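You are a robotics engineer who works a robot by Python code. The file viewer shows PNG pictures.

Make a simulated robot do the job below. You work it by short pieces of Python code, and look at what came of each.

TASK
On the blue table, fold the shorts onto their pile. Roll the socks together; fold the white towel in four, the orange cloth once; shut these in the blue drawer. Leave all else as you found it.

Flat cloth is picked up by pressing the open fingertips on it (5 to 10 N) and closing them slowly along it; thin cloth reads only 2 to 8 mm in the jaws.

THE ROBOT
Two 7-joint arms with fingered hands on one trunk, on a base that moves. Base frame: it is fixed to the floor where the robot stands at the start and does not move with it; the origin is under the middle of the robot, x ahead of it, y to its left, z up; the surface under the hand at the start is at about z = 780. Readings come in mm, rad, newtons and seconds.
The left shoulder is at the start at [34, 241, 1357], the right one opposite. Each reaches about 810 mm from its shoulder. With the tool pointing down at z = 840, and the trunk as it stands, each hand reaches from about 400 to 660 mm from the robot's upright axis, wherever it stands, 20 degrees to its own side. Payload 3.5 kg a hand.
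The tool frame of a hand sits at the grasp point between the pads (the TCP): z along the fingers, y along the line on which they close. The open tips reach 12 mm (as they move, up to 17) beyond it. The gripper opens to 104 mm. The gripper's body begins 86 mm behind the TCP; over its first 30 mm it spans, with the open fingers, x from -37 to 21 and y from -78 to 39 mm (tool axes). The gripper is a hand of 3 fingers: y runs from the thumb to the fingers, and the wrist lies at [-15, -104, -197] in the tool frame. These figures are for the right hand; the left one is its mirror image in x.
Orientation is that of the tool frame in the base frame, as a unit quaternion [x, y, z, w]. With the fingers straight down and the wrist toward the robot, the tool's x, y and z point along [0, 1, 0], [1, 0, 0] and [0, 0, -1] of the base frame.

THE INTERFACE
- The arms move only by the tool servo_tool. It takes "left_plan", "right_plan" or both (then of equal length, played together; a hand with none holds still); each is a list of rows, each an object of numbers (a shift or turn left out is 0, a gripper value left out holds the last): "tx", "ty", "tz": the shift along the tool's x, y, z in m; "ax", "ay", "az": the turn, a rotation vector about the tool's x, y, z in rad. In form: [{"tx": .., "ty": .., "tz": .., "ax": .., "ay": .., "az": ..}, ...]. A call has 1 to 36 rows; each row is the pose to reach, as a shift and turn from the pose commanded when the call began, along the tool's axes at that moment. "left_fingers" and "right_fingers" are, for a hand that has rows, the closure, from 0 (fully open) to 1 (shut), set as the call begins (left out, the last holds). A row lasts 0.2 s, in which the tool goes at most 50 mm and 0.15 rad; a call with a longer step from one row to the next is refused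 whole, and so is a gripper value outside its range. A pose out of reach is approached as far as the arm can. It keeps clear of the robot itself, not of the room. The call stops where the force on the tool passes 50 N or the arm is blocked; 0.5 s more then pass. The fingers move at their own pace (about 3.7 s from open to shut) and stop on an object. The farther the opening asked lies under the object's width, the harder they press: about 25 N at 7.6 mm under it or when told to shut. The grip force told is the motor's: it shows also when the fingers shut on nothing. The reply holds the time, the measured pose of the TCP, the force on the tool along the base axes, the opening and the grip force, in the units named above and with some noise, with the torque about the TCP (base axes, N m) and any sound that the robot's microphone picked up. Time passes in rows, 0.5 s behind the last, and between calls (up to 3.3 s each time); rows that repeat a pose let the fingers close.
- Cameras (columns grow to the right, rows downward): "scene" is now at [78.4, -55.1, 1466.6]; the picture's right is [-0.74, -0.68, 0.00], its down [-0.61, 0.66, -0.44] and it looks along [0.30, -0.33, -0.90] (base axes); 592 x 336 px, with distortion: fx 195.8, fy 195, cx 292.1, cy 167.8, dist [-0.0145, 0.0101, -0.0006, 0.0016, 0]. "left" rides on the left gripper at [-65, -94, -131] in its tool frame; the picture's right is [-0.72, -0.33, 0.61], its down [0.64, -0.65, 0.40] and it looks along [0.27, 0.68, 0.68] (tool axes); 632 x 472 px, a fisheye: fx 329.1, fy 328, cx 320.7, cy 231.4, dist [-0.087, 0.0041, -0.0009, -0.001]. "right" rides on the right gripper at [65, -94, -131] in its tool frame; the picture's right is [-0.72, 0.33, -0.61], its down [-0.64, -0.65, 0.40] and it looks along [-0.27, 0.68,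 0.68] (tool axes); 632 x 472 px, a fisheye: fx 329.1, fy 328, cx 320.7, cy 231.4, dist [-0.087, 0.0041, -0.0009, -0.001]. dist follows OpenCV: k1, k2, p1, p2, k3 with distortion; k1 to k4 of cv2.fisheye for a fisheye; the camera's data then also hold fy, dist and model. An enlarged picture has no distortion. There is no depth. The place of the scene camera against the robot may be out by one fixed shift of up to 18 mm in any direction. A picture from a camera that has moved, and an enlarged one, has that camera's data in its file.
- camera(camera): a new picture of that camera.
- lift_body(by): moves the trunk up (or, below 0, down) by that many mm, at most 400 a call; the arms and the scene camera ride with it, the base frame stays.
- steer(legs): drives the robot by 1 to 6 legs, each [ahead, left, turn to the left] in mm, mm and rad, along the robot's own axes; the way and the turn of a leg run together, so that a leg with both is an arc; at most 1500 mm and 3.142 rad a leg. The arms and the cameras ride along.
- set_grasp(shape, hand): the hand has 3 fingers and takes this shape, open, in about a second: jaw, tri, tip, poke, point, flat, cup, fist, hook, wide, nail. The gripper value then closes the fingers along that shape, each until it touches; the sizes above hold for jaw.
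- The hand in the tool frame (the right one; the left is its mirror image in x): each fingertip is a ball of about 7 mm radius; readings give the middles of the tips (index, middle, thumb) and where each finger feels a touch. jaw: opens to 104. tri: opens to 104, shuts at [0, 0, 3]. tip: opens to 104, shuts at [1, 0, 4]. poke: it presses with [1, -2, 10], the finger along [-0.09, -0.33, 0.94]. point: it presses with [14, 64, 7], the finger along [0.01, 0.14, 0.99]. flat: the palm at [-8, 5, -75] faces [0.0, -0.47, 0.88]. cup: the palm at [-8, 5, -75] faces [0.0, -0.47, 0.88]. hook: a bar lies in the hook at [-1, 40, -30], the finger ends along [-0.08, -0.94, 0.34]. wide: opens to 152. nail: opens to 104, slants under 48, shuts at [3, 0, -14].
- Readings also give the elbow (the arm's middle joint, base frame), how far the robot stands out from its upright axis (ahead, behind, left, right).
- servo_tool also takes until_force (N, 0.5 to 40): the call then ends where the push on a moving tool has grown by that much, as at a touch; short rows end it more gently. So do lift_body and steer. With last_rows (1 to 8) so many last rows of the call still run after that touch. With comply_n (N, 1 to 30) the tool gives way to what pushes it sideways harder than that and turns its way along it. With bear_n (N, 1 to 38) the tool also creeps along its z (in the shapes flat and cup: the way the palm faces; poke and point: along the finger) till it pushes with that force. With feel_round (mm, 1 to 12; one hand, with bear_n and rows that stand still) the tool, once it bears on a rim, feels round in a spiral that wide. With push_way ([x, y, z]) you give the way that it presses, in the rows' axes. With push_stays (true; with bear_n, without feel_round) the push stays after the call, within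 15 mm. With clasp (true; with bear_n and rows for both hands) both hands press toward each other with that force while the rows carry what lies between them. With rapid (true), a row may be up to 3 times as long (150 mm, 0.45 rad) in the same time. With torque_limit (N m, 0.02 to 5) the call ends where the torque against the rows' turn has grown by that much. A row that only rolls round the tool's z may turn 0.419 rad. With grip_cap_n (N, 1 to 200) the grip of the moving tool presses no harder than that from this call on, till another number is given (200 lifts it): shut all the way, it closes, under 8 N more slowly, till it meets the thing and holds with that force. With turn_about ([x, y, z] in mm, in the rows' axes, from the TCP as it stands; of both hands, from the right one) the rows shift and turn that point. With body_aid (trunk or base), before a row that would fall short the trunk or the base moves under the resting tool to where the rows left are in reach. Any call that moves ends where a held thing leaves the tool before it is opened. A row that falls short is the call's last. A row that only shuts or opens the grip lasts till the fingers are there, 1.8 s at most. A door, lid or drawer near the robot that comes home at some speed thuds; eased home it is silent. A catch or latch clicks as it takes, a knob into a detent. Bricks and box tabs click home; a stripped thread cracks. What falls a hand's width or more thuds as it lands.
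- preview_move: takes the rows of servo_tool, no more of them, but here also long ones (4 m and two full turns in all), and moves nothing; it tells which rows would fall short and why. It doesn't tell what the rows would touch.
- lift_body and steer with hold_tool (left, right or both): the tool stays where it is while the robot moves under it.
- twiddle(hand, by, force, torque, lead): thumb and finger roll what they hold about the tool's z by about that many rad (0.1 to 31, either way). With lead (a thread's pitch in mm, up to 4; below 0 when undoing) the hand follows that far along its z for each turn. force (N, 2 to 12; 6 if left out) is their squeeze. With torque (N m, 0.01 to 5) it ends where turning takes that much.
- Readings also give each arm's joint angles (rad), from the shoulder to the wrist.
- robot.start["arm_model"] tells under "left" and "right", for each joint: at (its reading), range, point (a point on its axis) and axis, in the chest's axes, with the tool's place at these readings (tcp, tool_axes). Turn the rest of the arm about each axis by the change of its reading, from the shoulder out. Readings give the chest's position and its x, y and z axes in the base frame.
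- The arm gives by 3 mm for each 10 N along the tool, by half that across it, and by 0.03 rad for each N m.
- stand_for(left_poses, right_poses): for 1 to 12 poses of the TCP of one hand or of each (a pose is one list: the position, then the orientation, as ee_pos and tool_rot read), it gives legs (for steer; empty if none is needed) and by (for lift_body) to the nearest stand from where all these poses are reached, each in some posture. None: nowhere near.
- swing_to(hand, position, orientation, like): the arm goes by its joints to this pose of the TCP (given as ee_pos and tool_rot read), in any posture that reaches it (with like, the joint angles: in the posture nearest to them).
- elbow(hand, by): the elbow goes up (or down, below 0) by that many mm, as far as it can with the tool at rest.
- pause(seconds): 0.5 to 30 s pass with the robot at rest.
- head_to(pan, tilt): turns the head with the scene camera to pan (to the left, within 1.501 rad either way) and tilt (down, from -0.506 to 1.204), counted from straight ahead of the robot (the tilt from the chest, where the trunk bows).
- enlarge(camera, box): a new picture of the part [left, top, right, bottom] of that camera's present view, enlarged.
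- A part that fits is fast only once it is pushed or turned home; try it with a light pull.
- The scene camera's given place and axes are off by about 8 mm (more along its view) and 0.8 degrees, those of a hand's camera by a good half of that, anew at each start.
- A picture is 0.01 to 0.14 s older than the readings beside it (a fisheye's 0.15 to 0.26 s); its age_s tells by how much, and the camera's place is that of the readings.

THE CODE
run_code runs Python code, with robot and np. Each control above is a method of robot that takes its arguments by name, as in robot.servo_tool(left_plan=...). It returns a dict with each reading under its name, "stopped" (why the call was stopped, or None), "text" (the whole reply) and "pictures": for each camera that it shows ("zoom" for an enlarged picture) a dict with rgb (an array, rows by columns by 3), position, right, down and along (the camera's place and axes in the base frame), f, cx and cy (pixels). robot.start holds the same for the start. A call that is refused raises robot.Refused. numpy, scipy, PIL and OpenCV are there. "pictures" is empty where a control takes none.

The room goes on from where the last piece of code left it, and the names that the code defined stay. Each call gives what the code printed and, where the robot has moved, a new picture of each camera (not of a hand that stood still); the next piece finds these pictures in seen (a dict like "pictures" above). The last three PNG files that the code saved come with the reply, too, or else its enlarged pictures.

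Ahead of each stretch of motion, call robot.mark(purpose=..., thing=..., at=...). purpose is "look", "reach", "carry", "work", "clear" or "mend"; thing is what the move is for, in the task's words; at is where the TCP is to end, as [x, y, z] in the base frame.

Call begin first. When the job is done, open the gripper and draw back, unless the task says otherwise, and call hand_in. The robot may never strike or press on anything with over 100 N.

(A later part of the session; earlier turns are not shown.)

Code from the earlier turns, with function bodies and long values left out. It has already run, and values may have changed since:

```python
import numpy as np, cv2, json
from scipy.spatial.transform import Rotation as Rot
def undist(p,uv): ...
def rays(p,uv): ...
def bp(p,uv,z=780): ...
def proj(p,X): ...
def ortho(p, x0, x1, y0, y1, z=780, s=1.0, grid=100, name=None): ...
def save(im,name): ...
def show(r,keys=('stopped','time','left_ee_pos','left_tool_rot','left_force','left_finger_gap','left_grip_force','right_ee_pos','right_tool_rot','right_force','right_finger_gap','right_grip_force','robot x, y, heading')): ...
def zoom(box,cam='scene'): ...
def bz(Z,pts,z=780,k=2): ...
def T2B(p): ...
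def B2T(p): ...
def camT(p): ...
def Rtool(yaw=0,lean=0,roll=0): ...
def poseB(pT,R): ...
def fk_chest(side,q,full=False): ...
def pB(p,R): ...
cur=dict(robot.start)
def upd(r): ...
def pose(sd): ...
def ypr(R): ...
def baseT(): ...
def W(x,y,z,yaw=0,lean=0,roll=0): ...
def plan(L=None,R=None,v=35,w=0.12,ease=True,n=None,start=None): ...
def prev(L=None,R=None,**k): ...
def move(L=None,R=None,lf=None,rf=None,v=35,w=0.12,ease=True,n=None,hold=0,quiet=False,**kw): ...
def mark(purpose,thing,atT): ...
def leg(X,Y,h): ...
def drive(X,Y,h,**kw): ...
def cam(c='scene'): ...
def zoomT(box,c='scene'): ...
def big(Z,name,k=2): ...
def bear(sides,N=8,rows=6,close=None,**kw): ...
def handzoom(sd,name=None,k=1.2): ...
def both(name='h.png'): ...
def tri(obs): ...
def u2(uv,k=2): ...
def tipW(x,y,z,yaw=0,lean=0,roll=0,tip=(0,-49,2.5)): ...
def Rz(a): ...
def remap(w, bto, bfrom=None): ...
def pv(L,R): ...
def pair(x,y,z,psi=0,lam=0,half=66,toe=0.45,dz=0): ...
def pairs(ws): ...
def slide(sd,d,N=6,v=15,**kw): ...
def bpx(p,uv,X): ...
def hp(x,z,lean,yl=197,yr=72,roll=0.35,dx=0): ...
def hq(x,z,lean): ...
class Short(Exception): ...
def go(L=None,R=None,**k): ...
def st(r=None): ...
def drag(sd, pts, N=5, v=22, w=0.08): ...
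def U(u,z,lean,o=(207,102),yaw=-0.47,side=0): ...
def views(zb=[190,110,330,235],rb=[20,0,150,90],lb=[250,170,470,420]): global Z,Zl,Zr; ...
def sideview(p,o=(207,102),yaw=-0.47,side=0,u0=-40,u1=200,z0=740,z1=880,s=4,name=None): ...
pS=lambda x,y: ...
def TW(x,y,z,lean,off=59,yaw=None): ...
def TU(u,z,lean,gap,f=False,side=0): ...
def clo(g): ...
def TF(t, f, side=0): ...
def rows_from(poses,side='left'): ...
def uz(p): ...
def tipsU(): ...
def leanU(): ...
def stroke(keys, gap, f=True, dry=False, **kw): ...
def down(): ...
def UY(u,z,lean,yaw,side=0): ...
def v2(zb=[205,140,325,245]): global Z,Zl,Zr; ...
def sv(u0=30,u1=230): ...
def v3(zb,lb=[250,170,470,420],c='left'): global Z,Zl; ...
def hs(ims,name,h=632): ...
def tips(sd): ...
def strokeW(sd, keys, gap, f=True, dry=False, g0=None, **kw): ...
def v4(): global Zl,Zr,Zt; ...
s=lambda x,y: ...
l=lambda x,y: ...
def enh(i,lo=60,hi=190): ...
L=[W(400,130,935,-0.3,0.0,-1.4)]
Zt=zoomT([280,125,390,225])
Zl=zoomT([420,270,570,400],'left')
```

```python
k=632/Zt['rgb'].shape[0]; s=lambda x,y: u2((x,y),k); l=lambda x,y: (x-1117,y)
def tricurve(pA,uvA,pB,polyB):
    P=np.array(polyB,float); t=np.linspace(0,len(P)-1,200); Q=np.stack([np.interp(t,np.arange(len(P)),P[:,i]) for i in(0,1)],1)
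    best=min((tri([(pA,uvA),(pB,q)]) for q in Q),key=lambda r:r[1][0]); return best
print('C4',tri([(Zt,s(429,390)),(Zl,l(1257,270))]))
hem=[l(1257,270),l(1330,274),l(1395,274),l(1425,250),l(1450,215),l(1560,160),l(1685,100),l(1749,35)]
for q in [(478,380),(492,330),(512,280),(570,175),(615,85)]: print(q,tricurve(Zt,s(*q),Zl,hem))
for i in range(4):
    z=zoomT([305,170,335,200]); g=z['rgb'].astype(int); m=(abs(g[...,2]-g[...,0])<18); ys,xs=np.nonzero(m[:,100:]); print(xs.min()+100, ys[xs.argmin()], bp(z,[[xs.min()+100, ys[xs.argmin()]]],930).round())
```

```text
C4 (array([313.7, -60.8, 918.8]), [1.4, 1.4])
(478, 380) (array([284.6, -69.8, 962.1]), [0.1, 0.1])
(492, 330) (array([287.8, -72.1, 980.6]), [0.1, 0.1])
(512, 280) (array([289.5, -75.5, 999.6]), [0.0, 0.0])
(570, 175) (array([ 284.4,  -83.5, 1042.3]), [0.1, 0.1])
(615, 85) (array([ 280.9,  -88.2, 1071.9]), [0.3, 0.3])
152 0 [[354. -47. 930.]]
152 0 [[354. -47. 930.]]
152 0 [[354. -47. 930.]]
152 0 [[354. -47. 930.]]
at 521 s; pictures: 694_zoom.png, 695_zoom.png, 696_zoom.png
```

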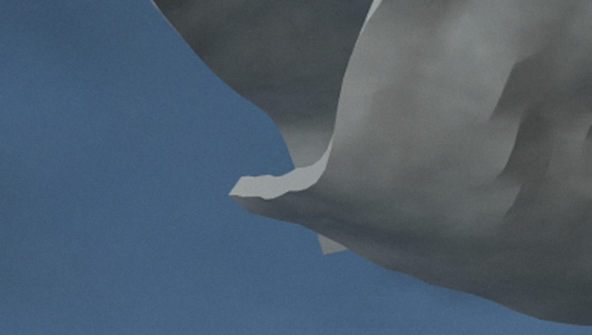

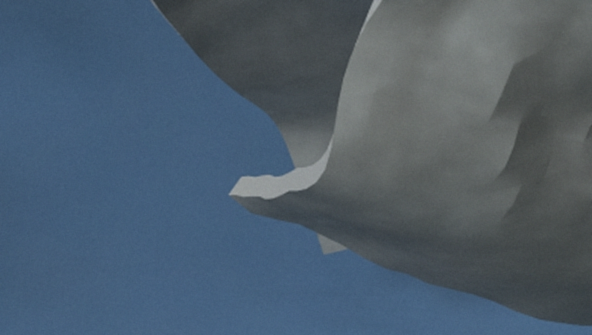

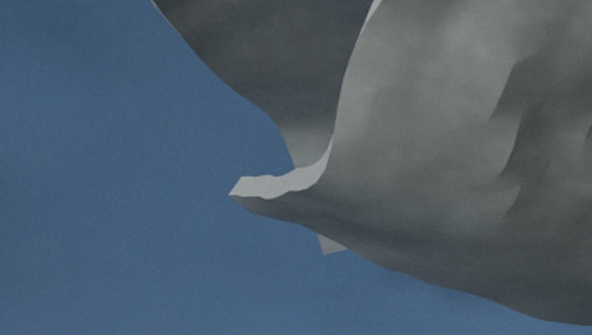

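```python
def ZY(p,z,y):
    z=np.array(z,float); z/=np.linalg.norm(z); y=np.array(y,float); y-=z*(y@z); y/=np.linalg.norm(y)
    return (np.array(p,float),np.stack([np.cross(y,z),y,z],1))
G=lambda x,y,z: ZY((x,y,z),(0.0,-1,-0.08),(0.95,0,0.3))
mark('reach','white towel',[303,-84,933])
go(L=[ZY((330,50,938),(-0.12,-1,-0.12),(0.98,0,0.18)),G(303,-42,936)],lf=clo(50),v=24)
Zt=zoomT([280,150,350,220]); Zl=zoomT([270,200,470,400],'left')
hs([Zt,Zl],'b1.png')
```

```text
l [302.6 -42.9 936.7] ypr [-0.03  0.3  -1.49] F [ 4.2  1.3 -2.4] gap 49.4 grip 0.0 elb [ 80. 406. 908.] | r [ 364.7 -104.8 1429.9] ypr [1.85 1.25 0.  ] F [ 1.3 -0.5 -0.7] gap 0.0 grip 25.0 elb [ 229. -285. 1211.]
   base [-150.24  -18.31    0.01] chest z 1109.1 t 523.3
at 524 s; pictures: scene, left, b1.png
```

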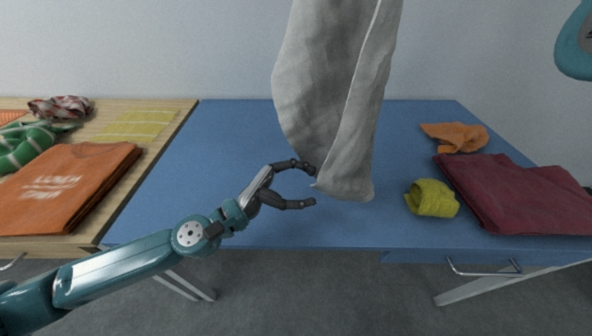

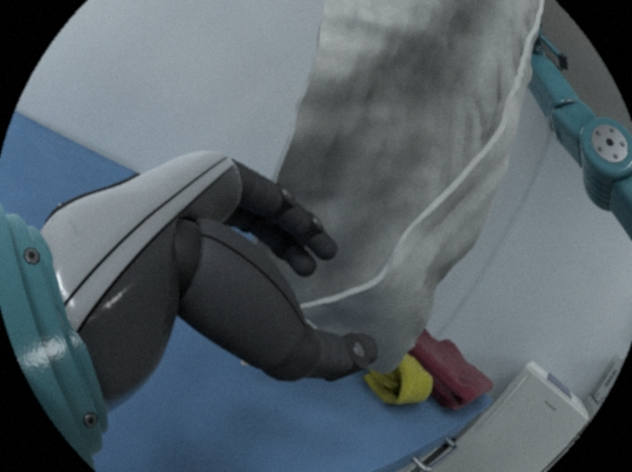

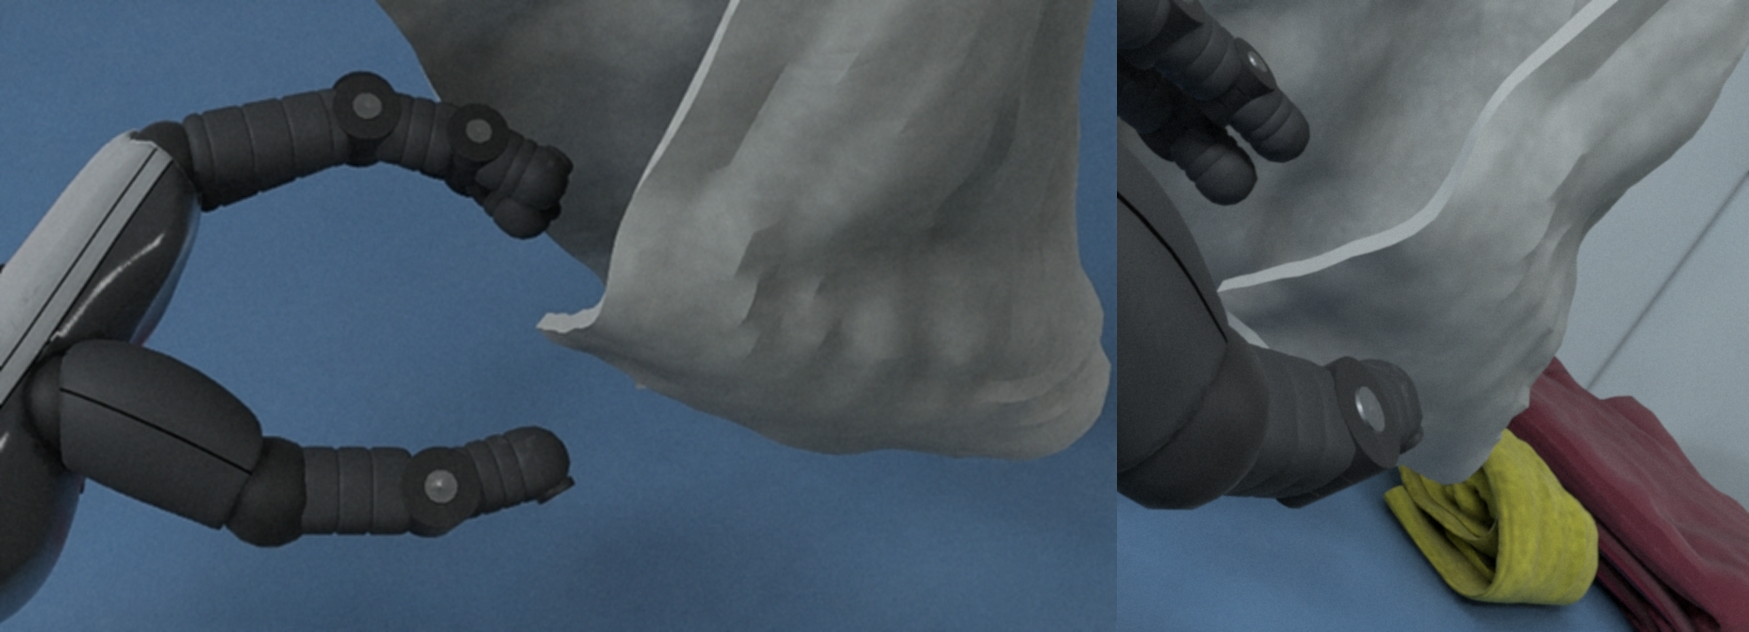

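```python
k=632/Zt['rgb'].shape[0]; s=lambda x,y: u2((x,y),k); l=lambda x,y: (x-1117,y)
p,Rr=pose('left'); f=np.array(cur['left_fingertips']); print((p+f@Rr.T).round())
th=tri([(Zt,s(541,460)),(Zl,l(1385,400))]); ix=tri([(Zt,s(540,178)),(Zl,l(1279,130))]); print('thumb',th,'index',ix)
c4=tri([(Zt,s(538,325)),(Zl,l(1217,290))]); print('C4',c4)
print('bend',tri([(Zt,s(598,315)),(Zl,l(1425,218))]))
print('tool', ((c4[0]-p)@Rr).round())
```

```text
[[331. -48. 952.]
 [336. -47. 935.]
 [271. -45. 927.]]
thumb (array([273.2, -55.1, 927. ]), [0.6, 0.6]) index (array([335.6, -56.2, 951.5]), [1.4, 1.4])
C4 (array([325.2, -58.2, 911.5]), [1.6, 1.6])
bend (array([292.7, -65.1, 956. ]), [2.1, 2.1])
tool [30. 14. 17.]
at 524 s; pictures: none, as the robot has not moved
```

```python
go(L=[ZY((308,-70,930),(0.0,-1,-0.05),(0.92,0,0.38))],lf=1.0,n=4,ease=False,hold=6)
Zt=zoomT([280,150,350,220]); Zl=zoomT([270,200,470,400],'left')
hs([Zt,Zl],'b1.png'); print(cur['left_fingertips'])
```

```text
l [308.1 -69.1 929.9] ypr [-0.02  0.39 -1.52] F [ 4.4  1.3 -2.2] gap 0.0 grip 25.1 elb [ 59. 360. 861.] | r [ 364.7 -104.8 1429.9] ypr [1.85 1.25 0.  ] F [ 1.3 -0.5 -0.8] gap 0.0 grip 25.1 elb [ 229. -285. 1211.]
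   base [-150.24  -18.31    0.01] chest z 1109.1 t 526.5
[[-7.5, 1.8, 3.7], [10.4, 1.5, 4.3], [-0.7, -9.6, 3.9]]
at 527 s; pictures: scene, left, b1.png
```

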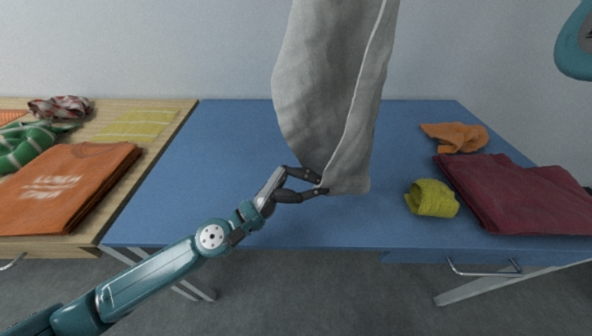

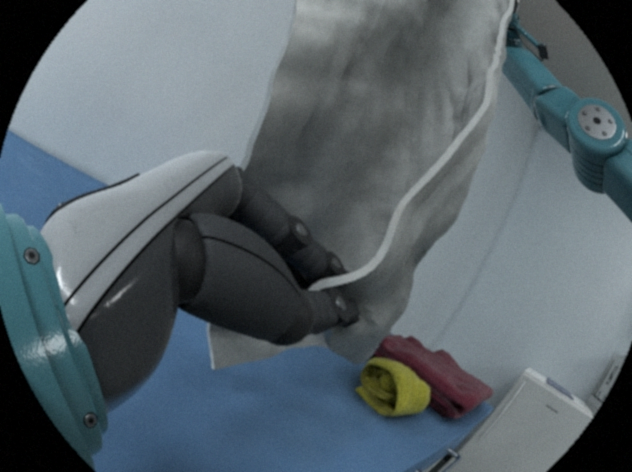

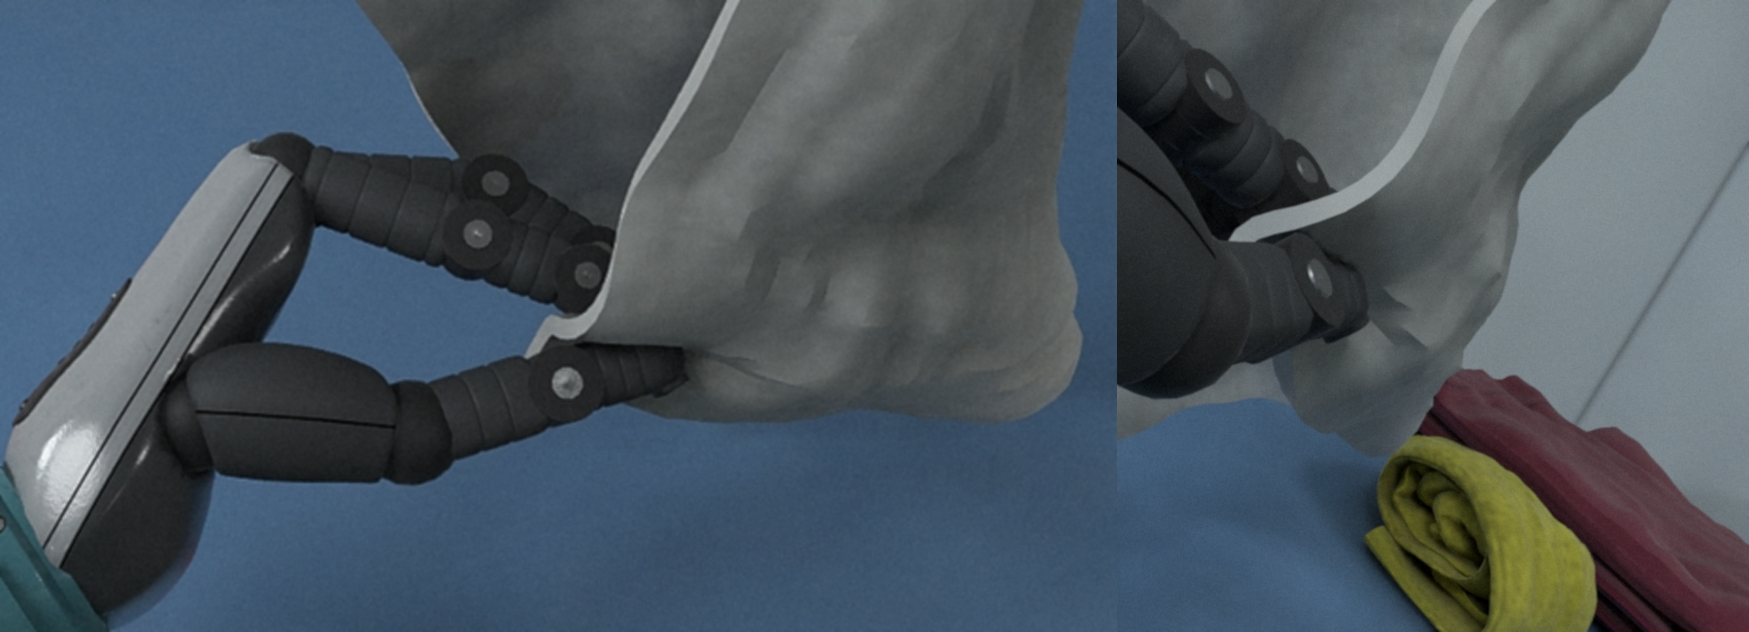

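```python
from scipy.spatial.transform import Slerp
def mid(a,b,t,p): return (np.array(p,float),Slerp([0,1],Rot.from_matrix([a[1],b[1]]))([t]).as_matrix()[0])
Le=W(335,266,1145,0,-0.1,-0.45); Re=W(335,-226,1145,0,-0.1,0.65); L0=pose('left'); R0=pose('right')
L=[mid(L0,Le,0.33,(320,90,990)),mid(L0,Le,0.7,(332,205,1075)),Le]
R=[mid(R0,Re,0.33,(355,-150,1395)),mid(R0,Re,0.7,(345,-200,1280)),Re]
mark('work','white towel',Le[0])
go(L=L,R=R,v=26,w=0.1,hold=3)
S=cam(); big(S,'s.png')
```

```text
l [ 335.5  265.4 1144.8] ypr [ 0.   -0.1  -0.45] F [ 0.4 -0.2 -1. ] gap 0.0 grip 24.9 elb [  35.  495. 1201.] | r [ 334.1 -227.  1145.2] ypr [-0.   -0.1   0.65] F [1.  0.3 1.1] gap 0.0 grip 24.7 elb [ 144. -486. 1078.]
   base [-150.24  -18.31    0.01] chest z 1109.1 t 534.8
at 535 s; pictures: scene, right, left, s.png
```

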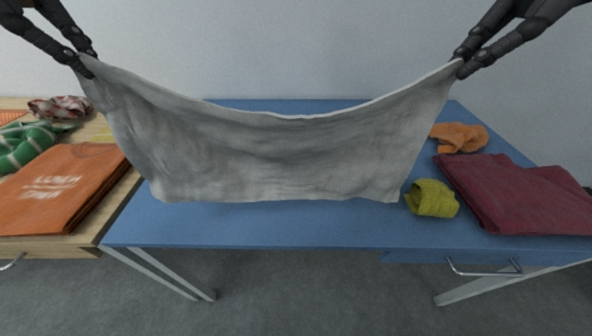

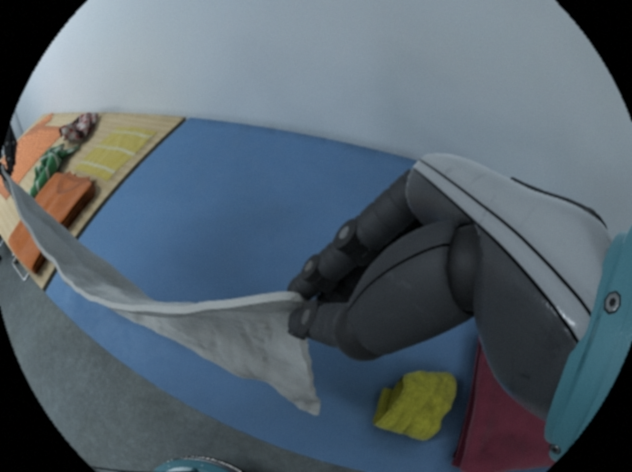

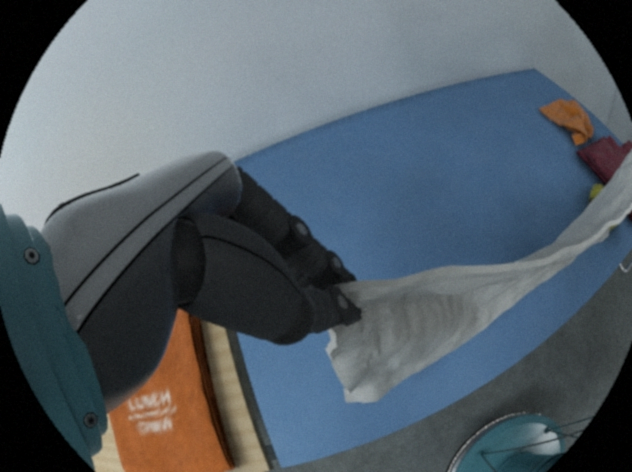

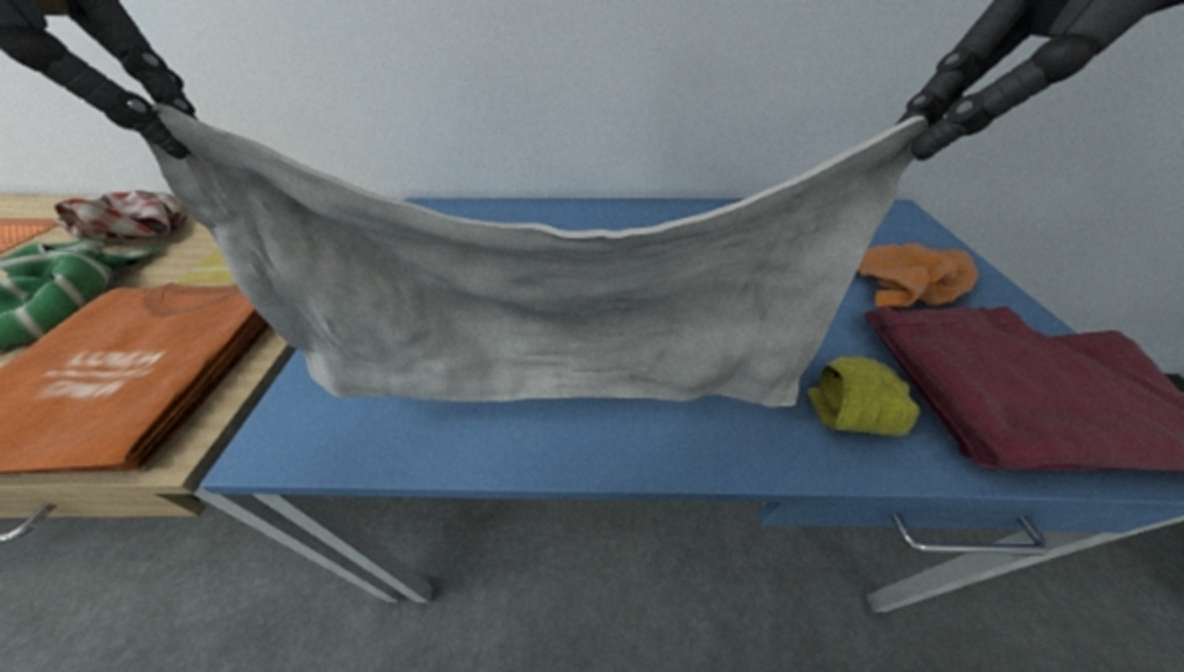

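```python
Sl=cam('left'); Sr=cam('right')
print('BR',tri([(S,u2((797,405))),(Sr,(318,414))]))
print('BL fold',tri([(S,u2((338,395))),(Sl,(347,402))]))
hemS=[(165,107),(250,145),(330,180),(420,212),(520,228),(600,235),(680,222),(760,196),(840,160),(920,117)]
hemR=[(5,178),(30,225),(62,272),(100,297),(150,307),(220,302),(295,296)]
P=np.array([tricurve(S,u2(q),Sr,hemR)[0] for q in hemS]); print(P.round())
Zl=zoomT([290,270,450,420],'left'); Zt=zoomT([120,130,220,220]); hs([Zt,Zl],'b1.png')
```

```text
BR (array([ 304.1, -245.6,  882.1]), [1.6, 1.6])
BL fold (array([326.5, 296.6, 847.5]), [11.8, 11.8])
[[ 309.  226. 1162.]
 [ 306.  190. 1153.]
 [ 301.  148. 1133.]
 [ 292.   93. 1116.]
 [ 284.   27. 1109.]
 [ 282.  -25. 1106.]
 [ 283.  -75. 1114.]
 [ 293. -124. 1127.]
 [ 308. -174. 1143.]
 [ 316. -214. 1165.]]
at 538 s; pictures: b1.png
```

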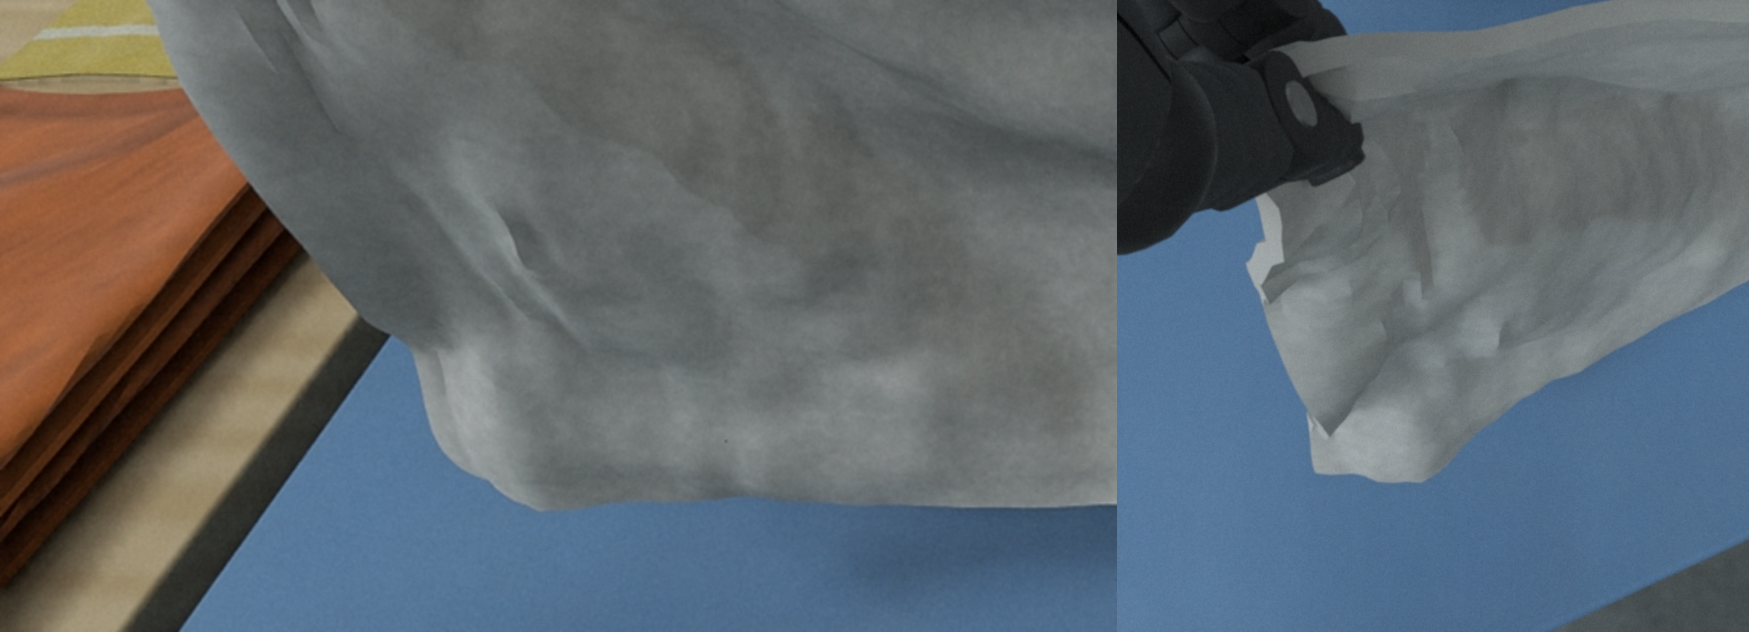

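```python
YL,YR=275,-235
def HP(x,z,lean,dl=0,dr=0,yl=None,yr=None,rl=-0.42,rr=0.6): return (W(x+dl,YL if yl is None else yl,z,0,lean,rl),W(x+dr,YR if yr is None else yr,z,0,lean,rr))
def goP(ps,**k): return go(L=[p[0] for p in ps],R=[p[1] for p in ps],**k)
mark('work','white towel',[510,YL,920])
goP([HP(262,1140,-0.22,yl=273,yr=-233),HP(205,1085,-0.35),HP(200,985,-0.4),HP(235,935,-0.42),HP(350,920,-0.4),HP(508,918,-0.35)],v=26)
S=cam(); big(S,'s.png')
```

```text
l [507.3 275.6 917.9] ypr [-0.   -0.35 -0.42] F [-0.1 -0.7 -0.5] gap 0.0 grip 24.8 elb [ 191.  392. 1132.] | r [ 508.9 -234.2  918.5] ypr [ 0.   -0.34  0.6 ] F [0.9 0.  0.3] gap 0.0 grip 25.0 elb [ 198. -406. 1025.]
   base [-150.24  -18.31    0.01] chest z 1108.9 t 543.2
at 544 s; pictures: scene, right, left, s.png
```

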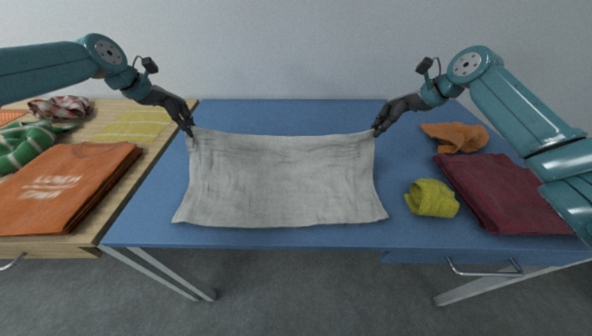

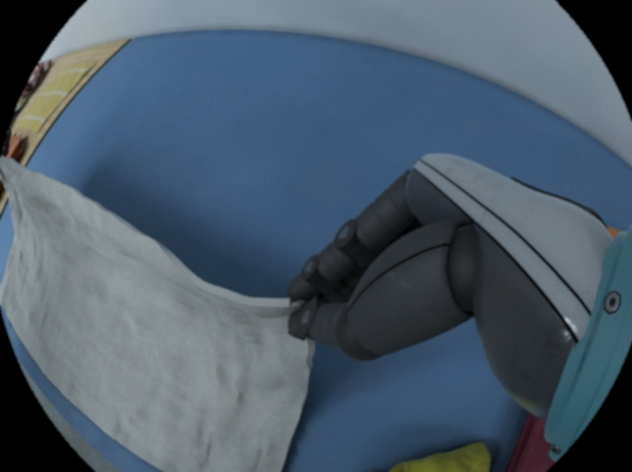

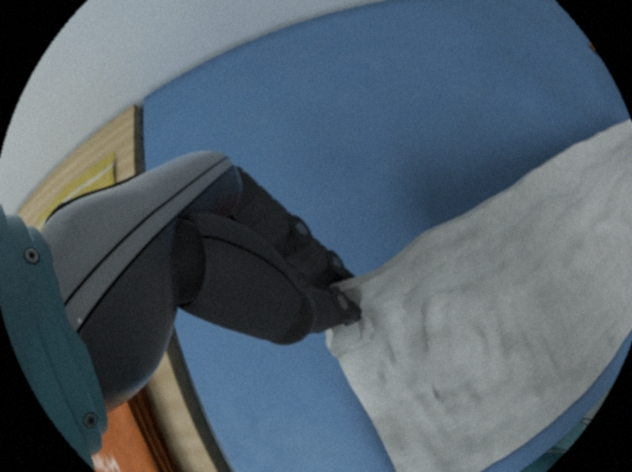

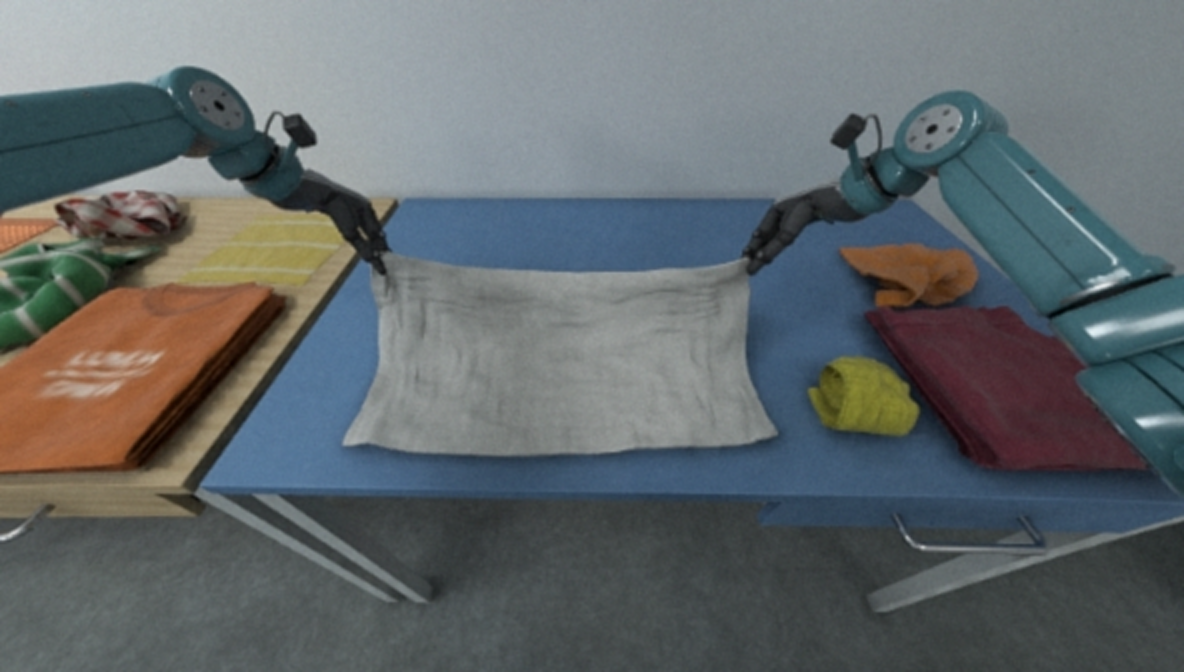

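```python
drive(-55,-18,0.0)
Zt=zoomT([150,120,430,260]); ortho(Zt,280,660,-330,370,z=784,s=1.7,grid=50,name='o.png')
Sl=cam('left'); Sr=cam('right')
```

```text
l [600.8 273.6 918. ] ypr [-0.01 -0.35 -0.41] F [ 0.6 -0.4 -0.6] gap 0.0 grip 25.0 elb [ 285.  392. 1132.] | r [ 600.2 -236.2  918.8] ypr [-0.   -0.35  0.6 ] F [ 1.  -0.1  0. ] gap 0.0 grip 25.6 elb [ 289. -408. 1024.]
   base [-60.07 -18.07   0.  ] chest z 1109.0 t 545.3
at 547 s; pictures: scene, right, left, o.png
```

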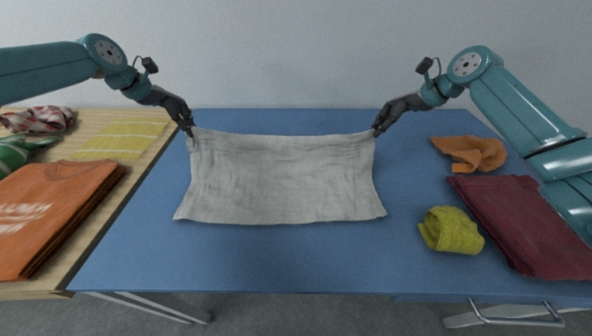

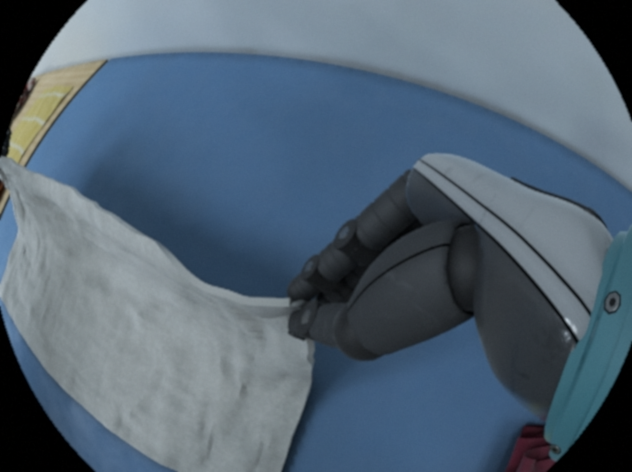

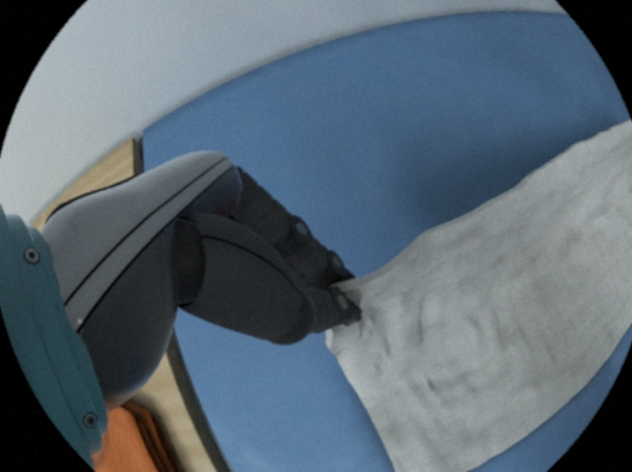

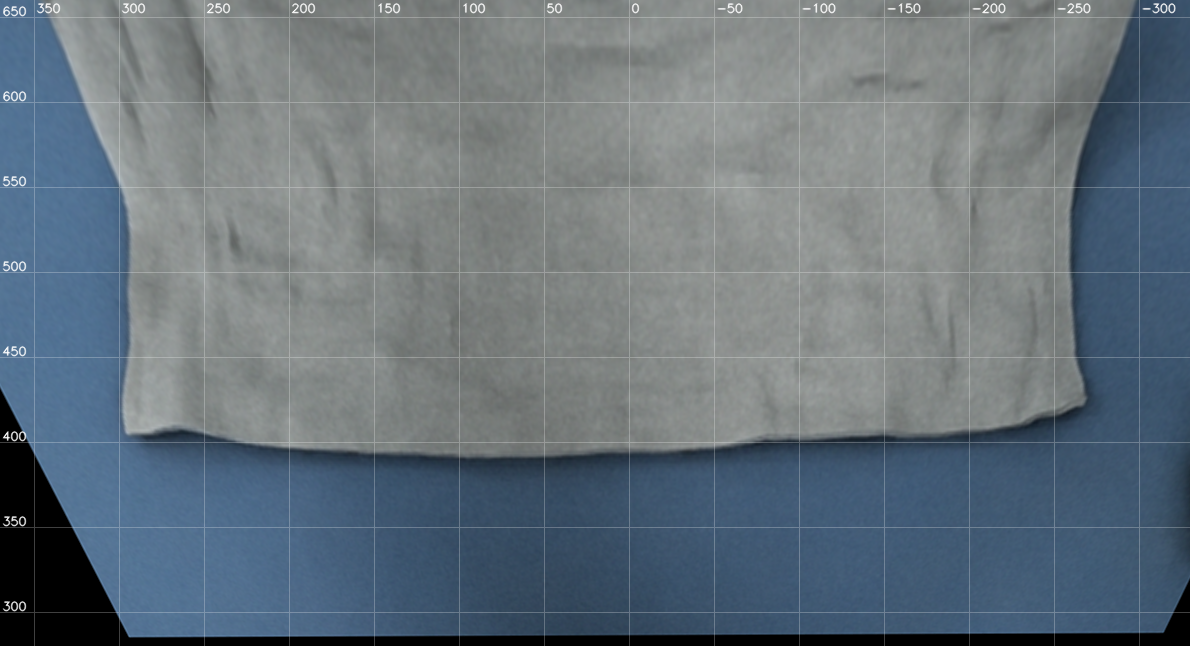

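```python
YL,YR=276,-238
mark('work','white towel',[418,YL,803])
goP([HP(582,920,-0.1),HP(535,912,0.25),HP(480,882,0.5),HP(440,838,0.65),HP(419,804,0.72,rl=-0.42,rr=0.55)],v=18,w=0.1)
Zt=zoomT([150,120,430,260]); ortho(Zt,330,600,-330,370,z=788,s=1.7,grid=50,name='o.png')
Zl=zoomT([230,200,560,472],'left'); Zr=zoomT([72,200,402,472],'right'); hs([Zl,Zr],'b1.png')
```

```text
l [419.5 276.8 803.5] ypr [ 0.    0.72 -0.42] F [ 2.2  1.2 -1.4] gap 0.0 grip 24.5 elb [  81.  519. 1054.] | r [ 419.4 -238.2  804.4] ypr [0.01 0.72 0.55] F [0.5 0.8 2.9] gap 0.0 grip 25.1 elb [ -19. -465.  891.]
   base [-59.75 -18.06   0.  ] chest z 1108.4 t 551.8
at 552 s; pictures: scene, right, left, o.png, b1.png
```

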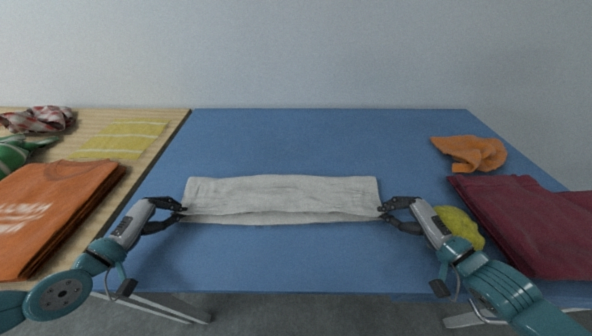

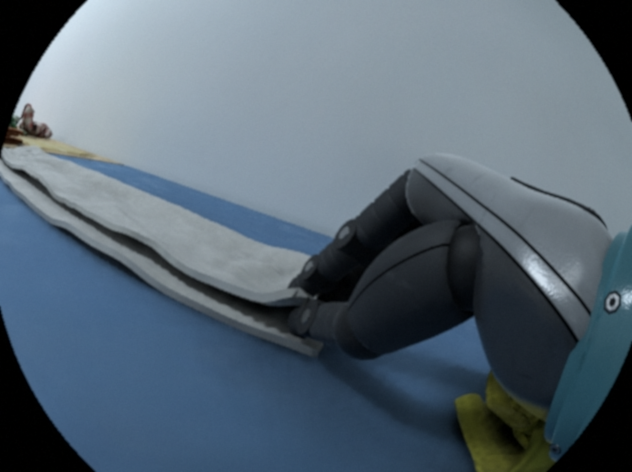

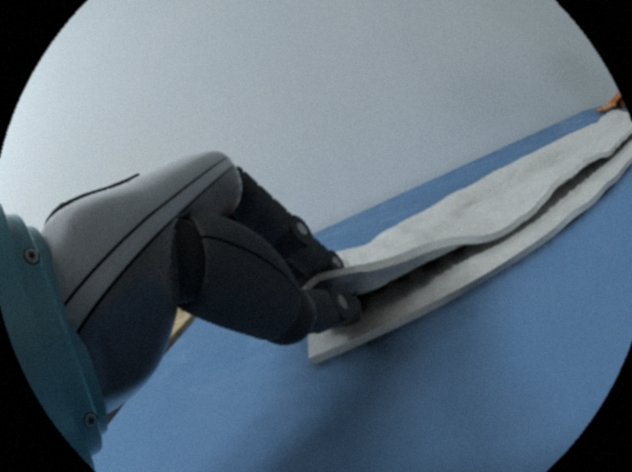

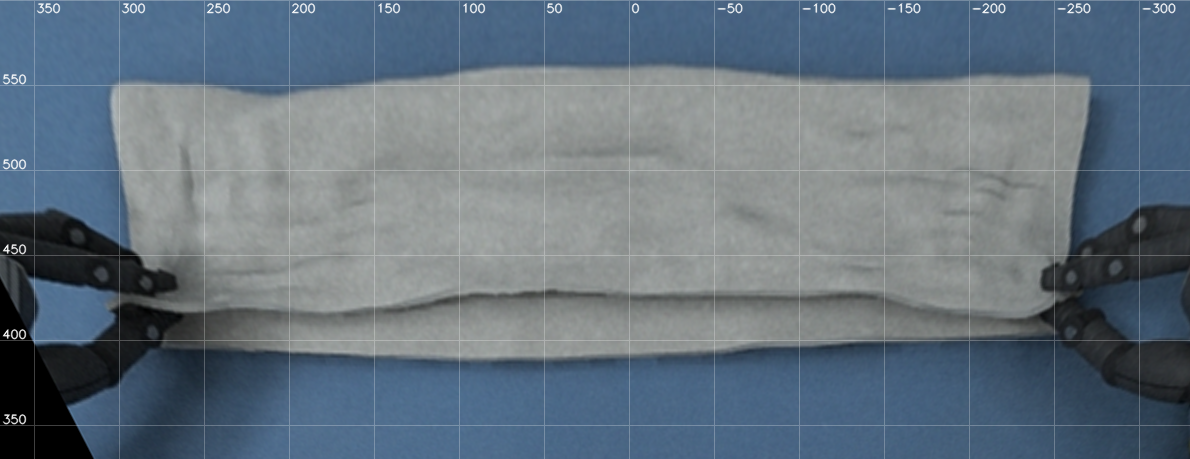

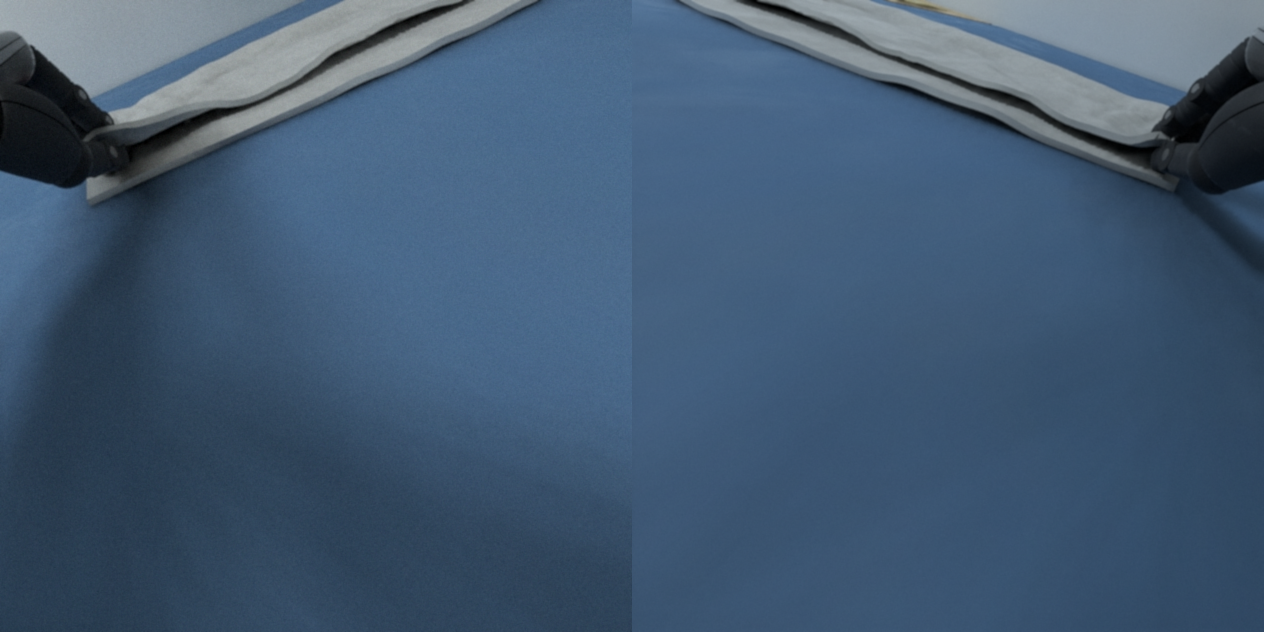

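```python
YL,YR=280,-242
goP([HP(414,832,0.72,rr=0.52),HP(395,830,0.74,rr=0.5),HP(400,814,0.75,rr=0.5),HP(408,804,0.75,rr=0.5)],v=12,w=0.1)
Zt=zoomT([150,120,430,260]); ortho(Zt,330,600,-330,370,z=788,s=1.7,grid=50,name='o.png')
Zl=zoomT([250,200,450,400],'left'); Zr=zoomT([182,200,382,400],'right'); hs([Zl,Zr],'b1.png')
```

```text
l [407.9 279.9 804.2] ypr [ 0.    0.75 -0.42] F [ 1.7  1.2 -1.5] gap 0.0 grip 25.3 elb [  75.  520. 1056.] | r [ 407.5 -241.3  803.7] ypr [-0.    0.75  0.5 ] F [-0.2  0.8  3.9] gap 0.0 grip 24.9 elb [ -41. -449.  884.]
   base [-59.75 -18.06   0.  ] chest z 1108.4 t 554.0
at 554 s; pictures: scene, right, left, o.png, b1.png
```

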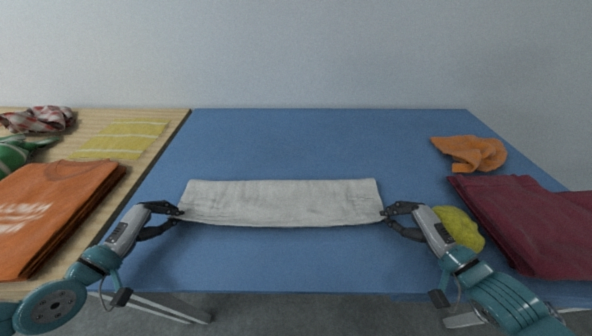

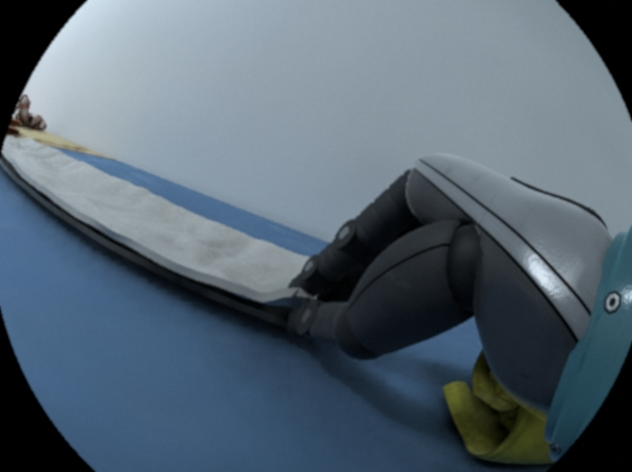

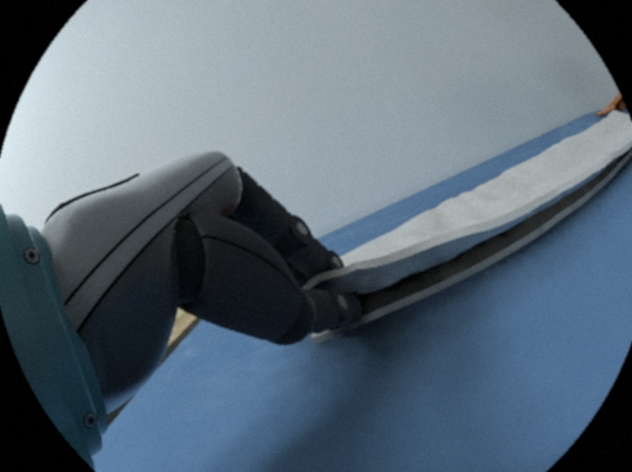

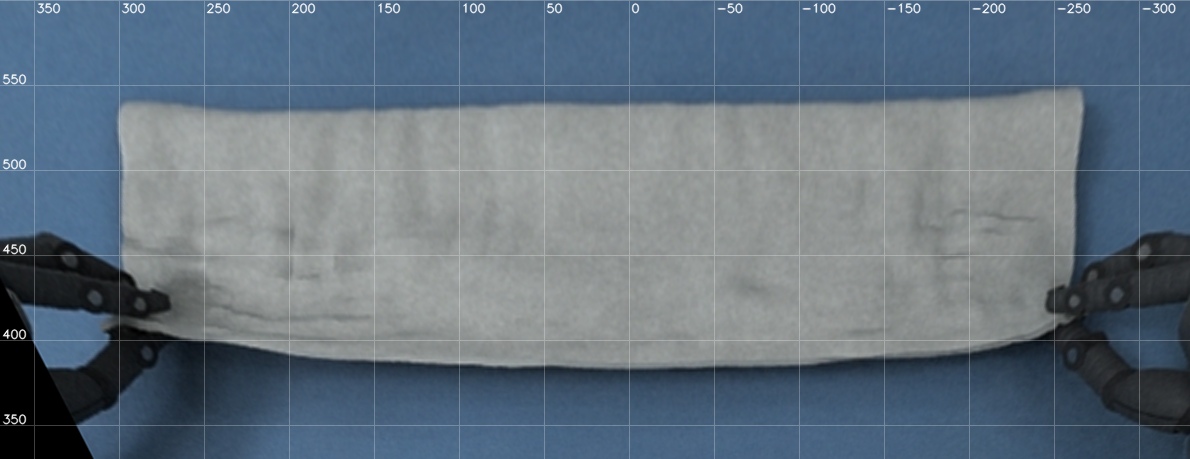

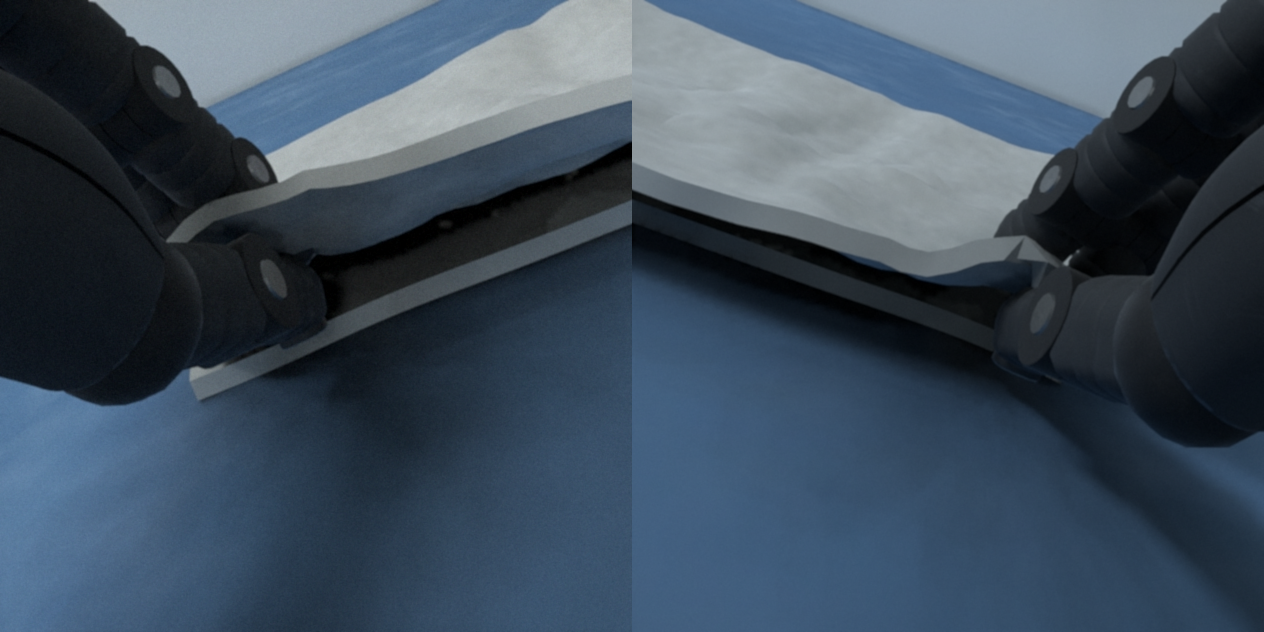

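```python
mark('clear','white towel',[390,YL,860])
goP([HP(413,804,0.74,dr=2,rr=0.5)],n=2,ease=False,quiet=True)
goP([HP(408,808,0.72,dr=2,rr=0.5),HP(396,813,0.68,dr=2,rr=0.48),HP(380,822,0.62,dr=2,rr=0.45)],n=6,ease=False,lf=clo(30),rf=clo(30),quiet=True)
mark('reach','white towel',[465,20,850])
L=[W(370,285,880,0,0.5,-0.35),W(380,310,930,-0.1,0.3,-0.2),W(400,330,950,-0.3,0.2,-0.1)]
R=[W(375,-225,880,0,0.5,0.35),W(420,-110,900,-0.05,0.25,0.15),W(462,15,850,-0.15,0.03,0)]
go(L=L,R=R,rf=clo(70),v=30)
Zt=zoomT([150,120,430,260]); ortho(Zt,330,600,-330,370,z=790,s=1.7,grid=50,name='o.png');
```

```text
Traceback (most recent call last):
  File "code158", line 7, in <module>
    go(L=L,R=R,rf=clo(70),v=30)
    ~~^^^^^^^^^^^^^^^^^^^^^^^^^
  File "code74", line 7, in go
    raise Short(' | '.join(l for l in r['text'].split('\n') if 'fingertips' not in l))
Short: right hand would fall short: row 2, 3, 4, 5, 6, 7, 8, 9, 10, 11, 12, 13 (row 2: joint 4 at its end (1 is at the shoulder); short by 8.0 mm and 0.017 rad; another posture of the arm reaches the last pose; with body_aid the robot looks for a place from which the rows are in reach)
at 557 s; pictures: scene, right, left
```

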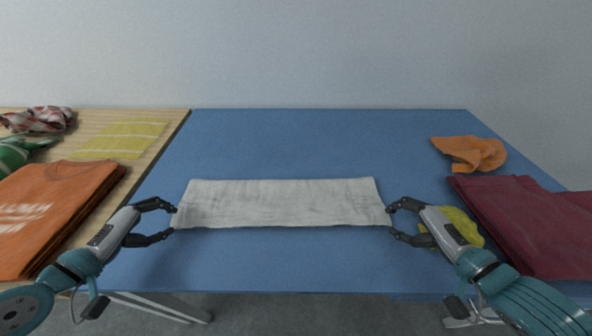

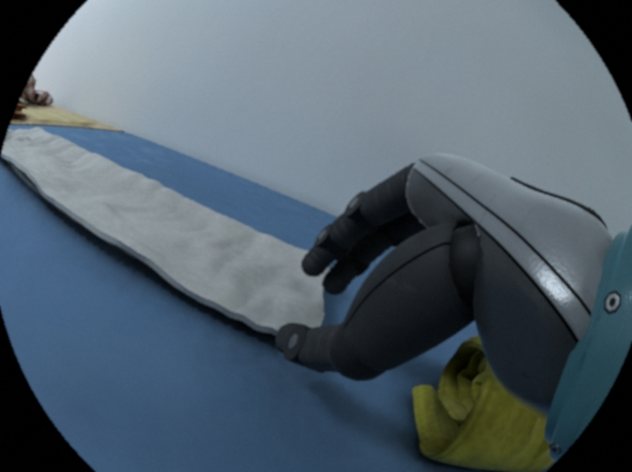

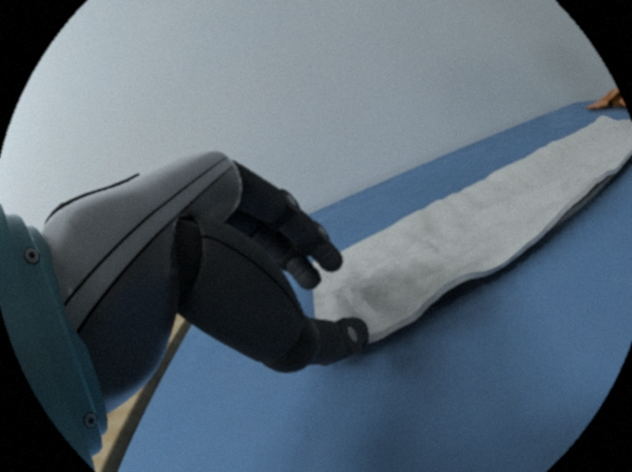

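```python
L=[W(400,290,865,0,0.5,-0.4),W(440,315,920,-0.1,0.3,-0.25),W(460,335,945,-0.3,0.2,-0.1)]
R=[W(420,-225,862,0,0.45,0.42),W(460,-110,880,-0.05,0.2,0.2),W(462,15,850,-0.15,0.03,0)]
go(L=L,R=R,rf=clo(70),v=30)
Zt=zoomT([150,120,430,260]); ortho(Zt,330,600,-330,370,z=790,s=1.7,grid=50,name='o.png');
```

```text
l [459.9 334.6 944.9] ypr [-0.31  0.2  -0.1 ] F [-0.2  0.5 -0.7] gap 31.5 grip 0.1 elb [  81.  522. 1086.] | r [463.4  14.7 849.5] ypr [-0.15  0.03 -0.  ] F [ 1.  -0.3  0.5] gap 68.8 grip 0.3 elb [ 283. -229.  929.]
   base [-59.75 -18.06   0.  ] chest z 1109.3 t 560.0
at 560 s; pictures: scene, right, left, o.png
```

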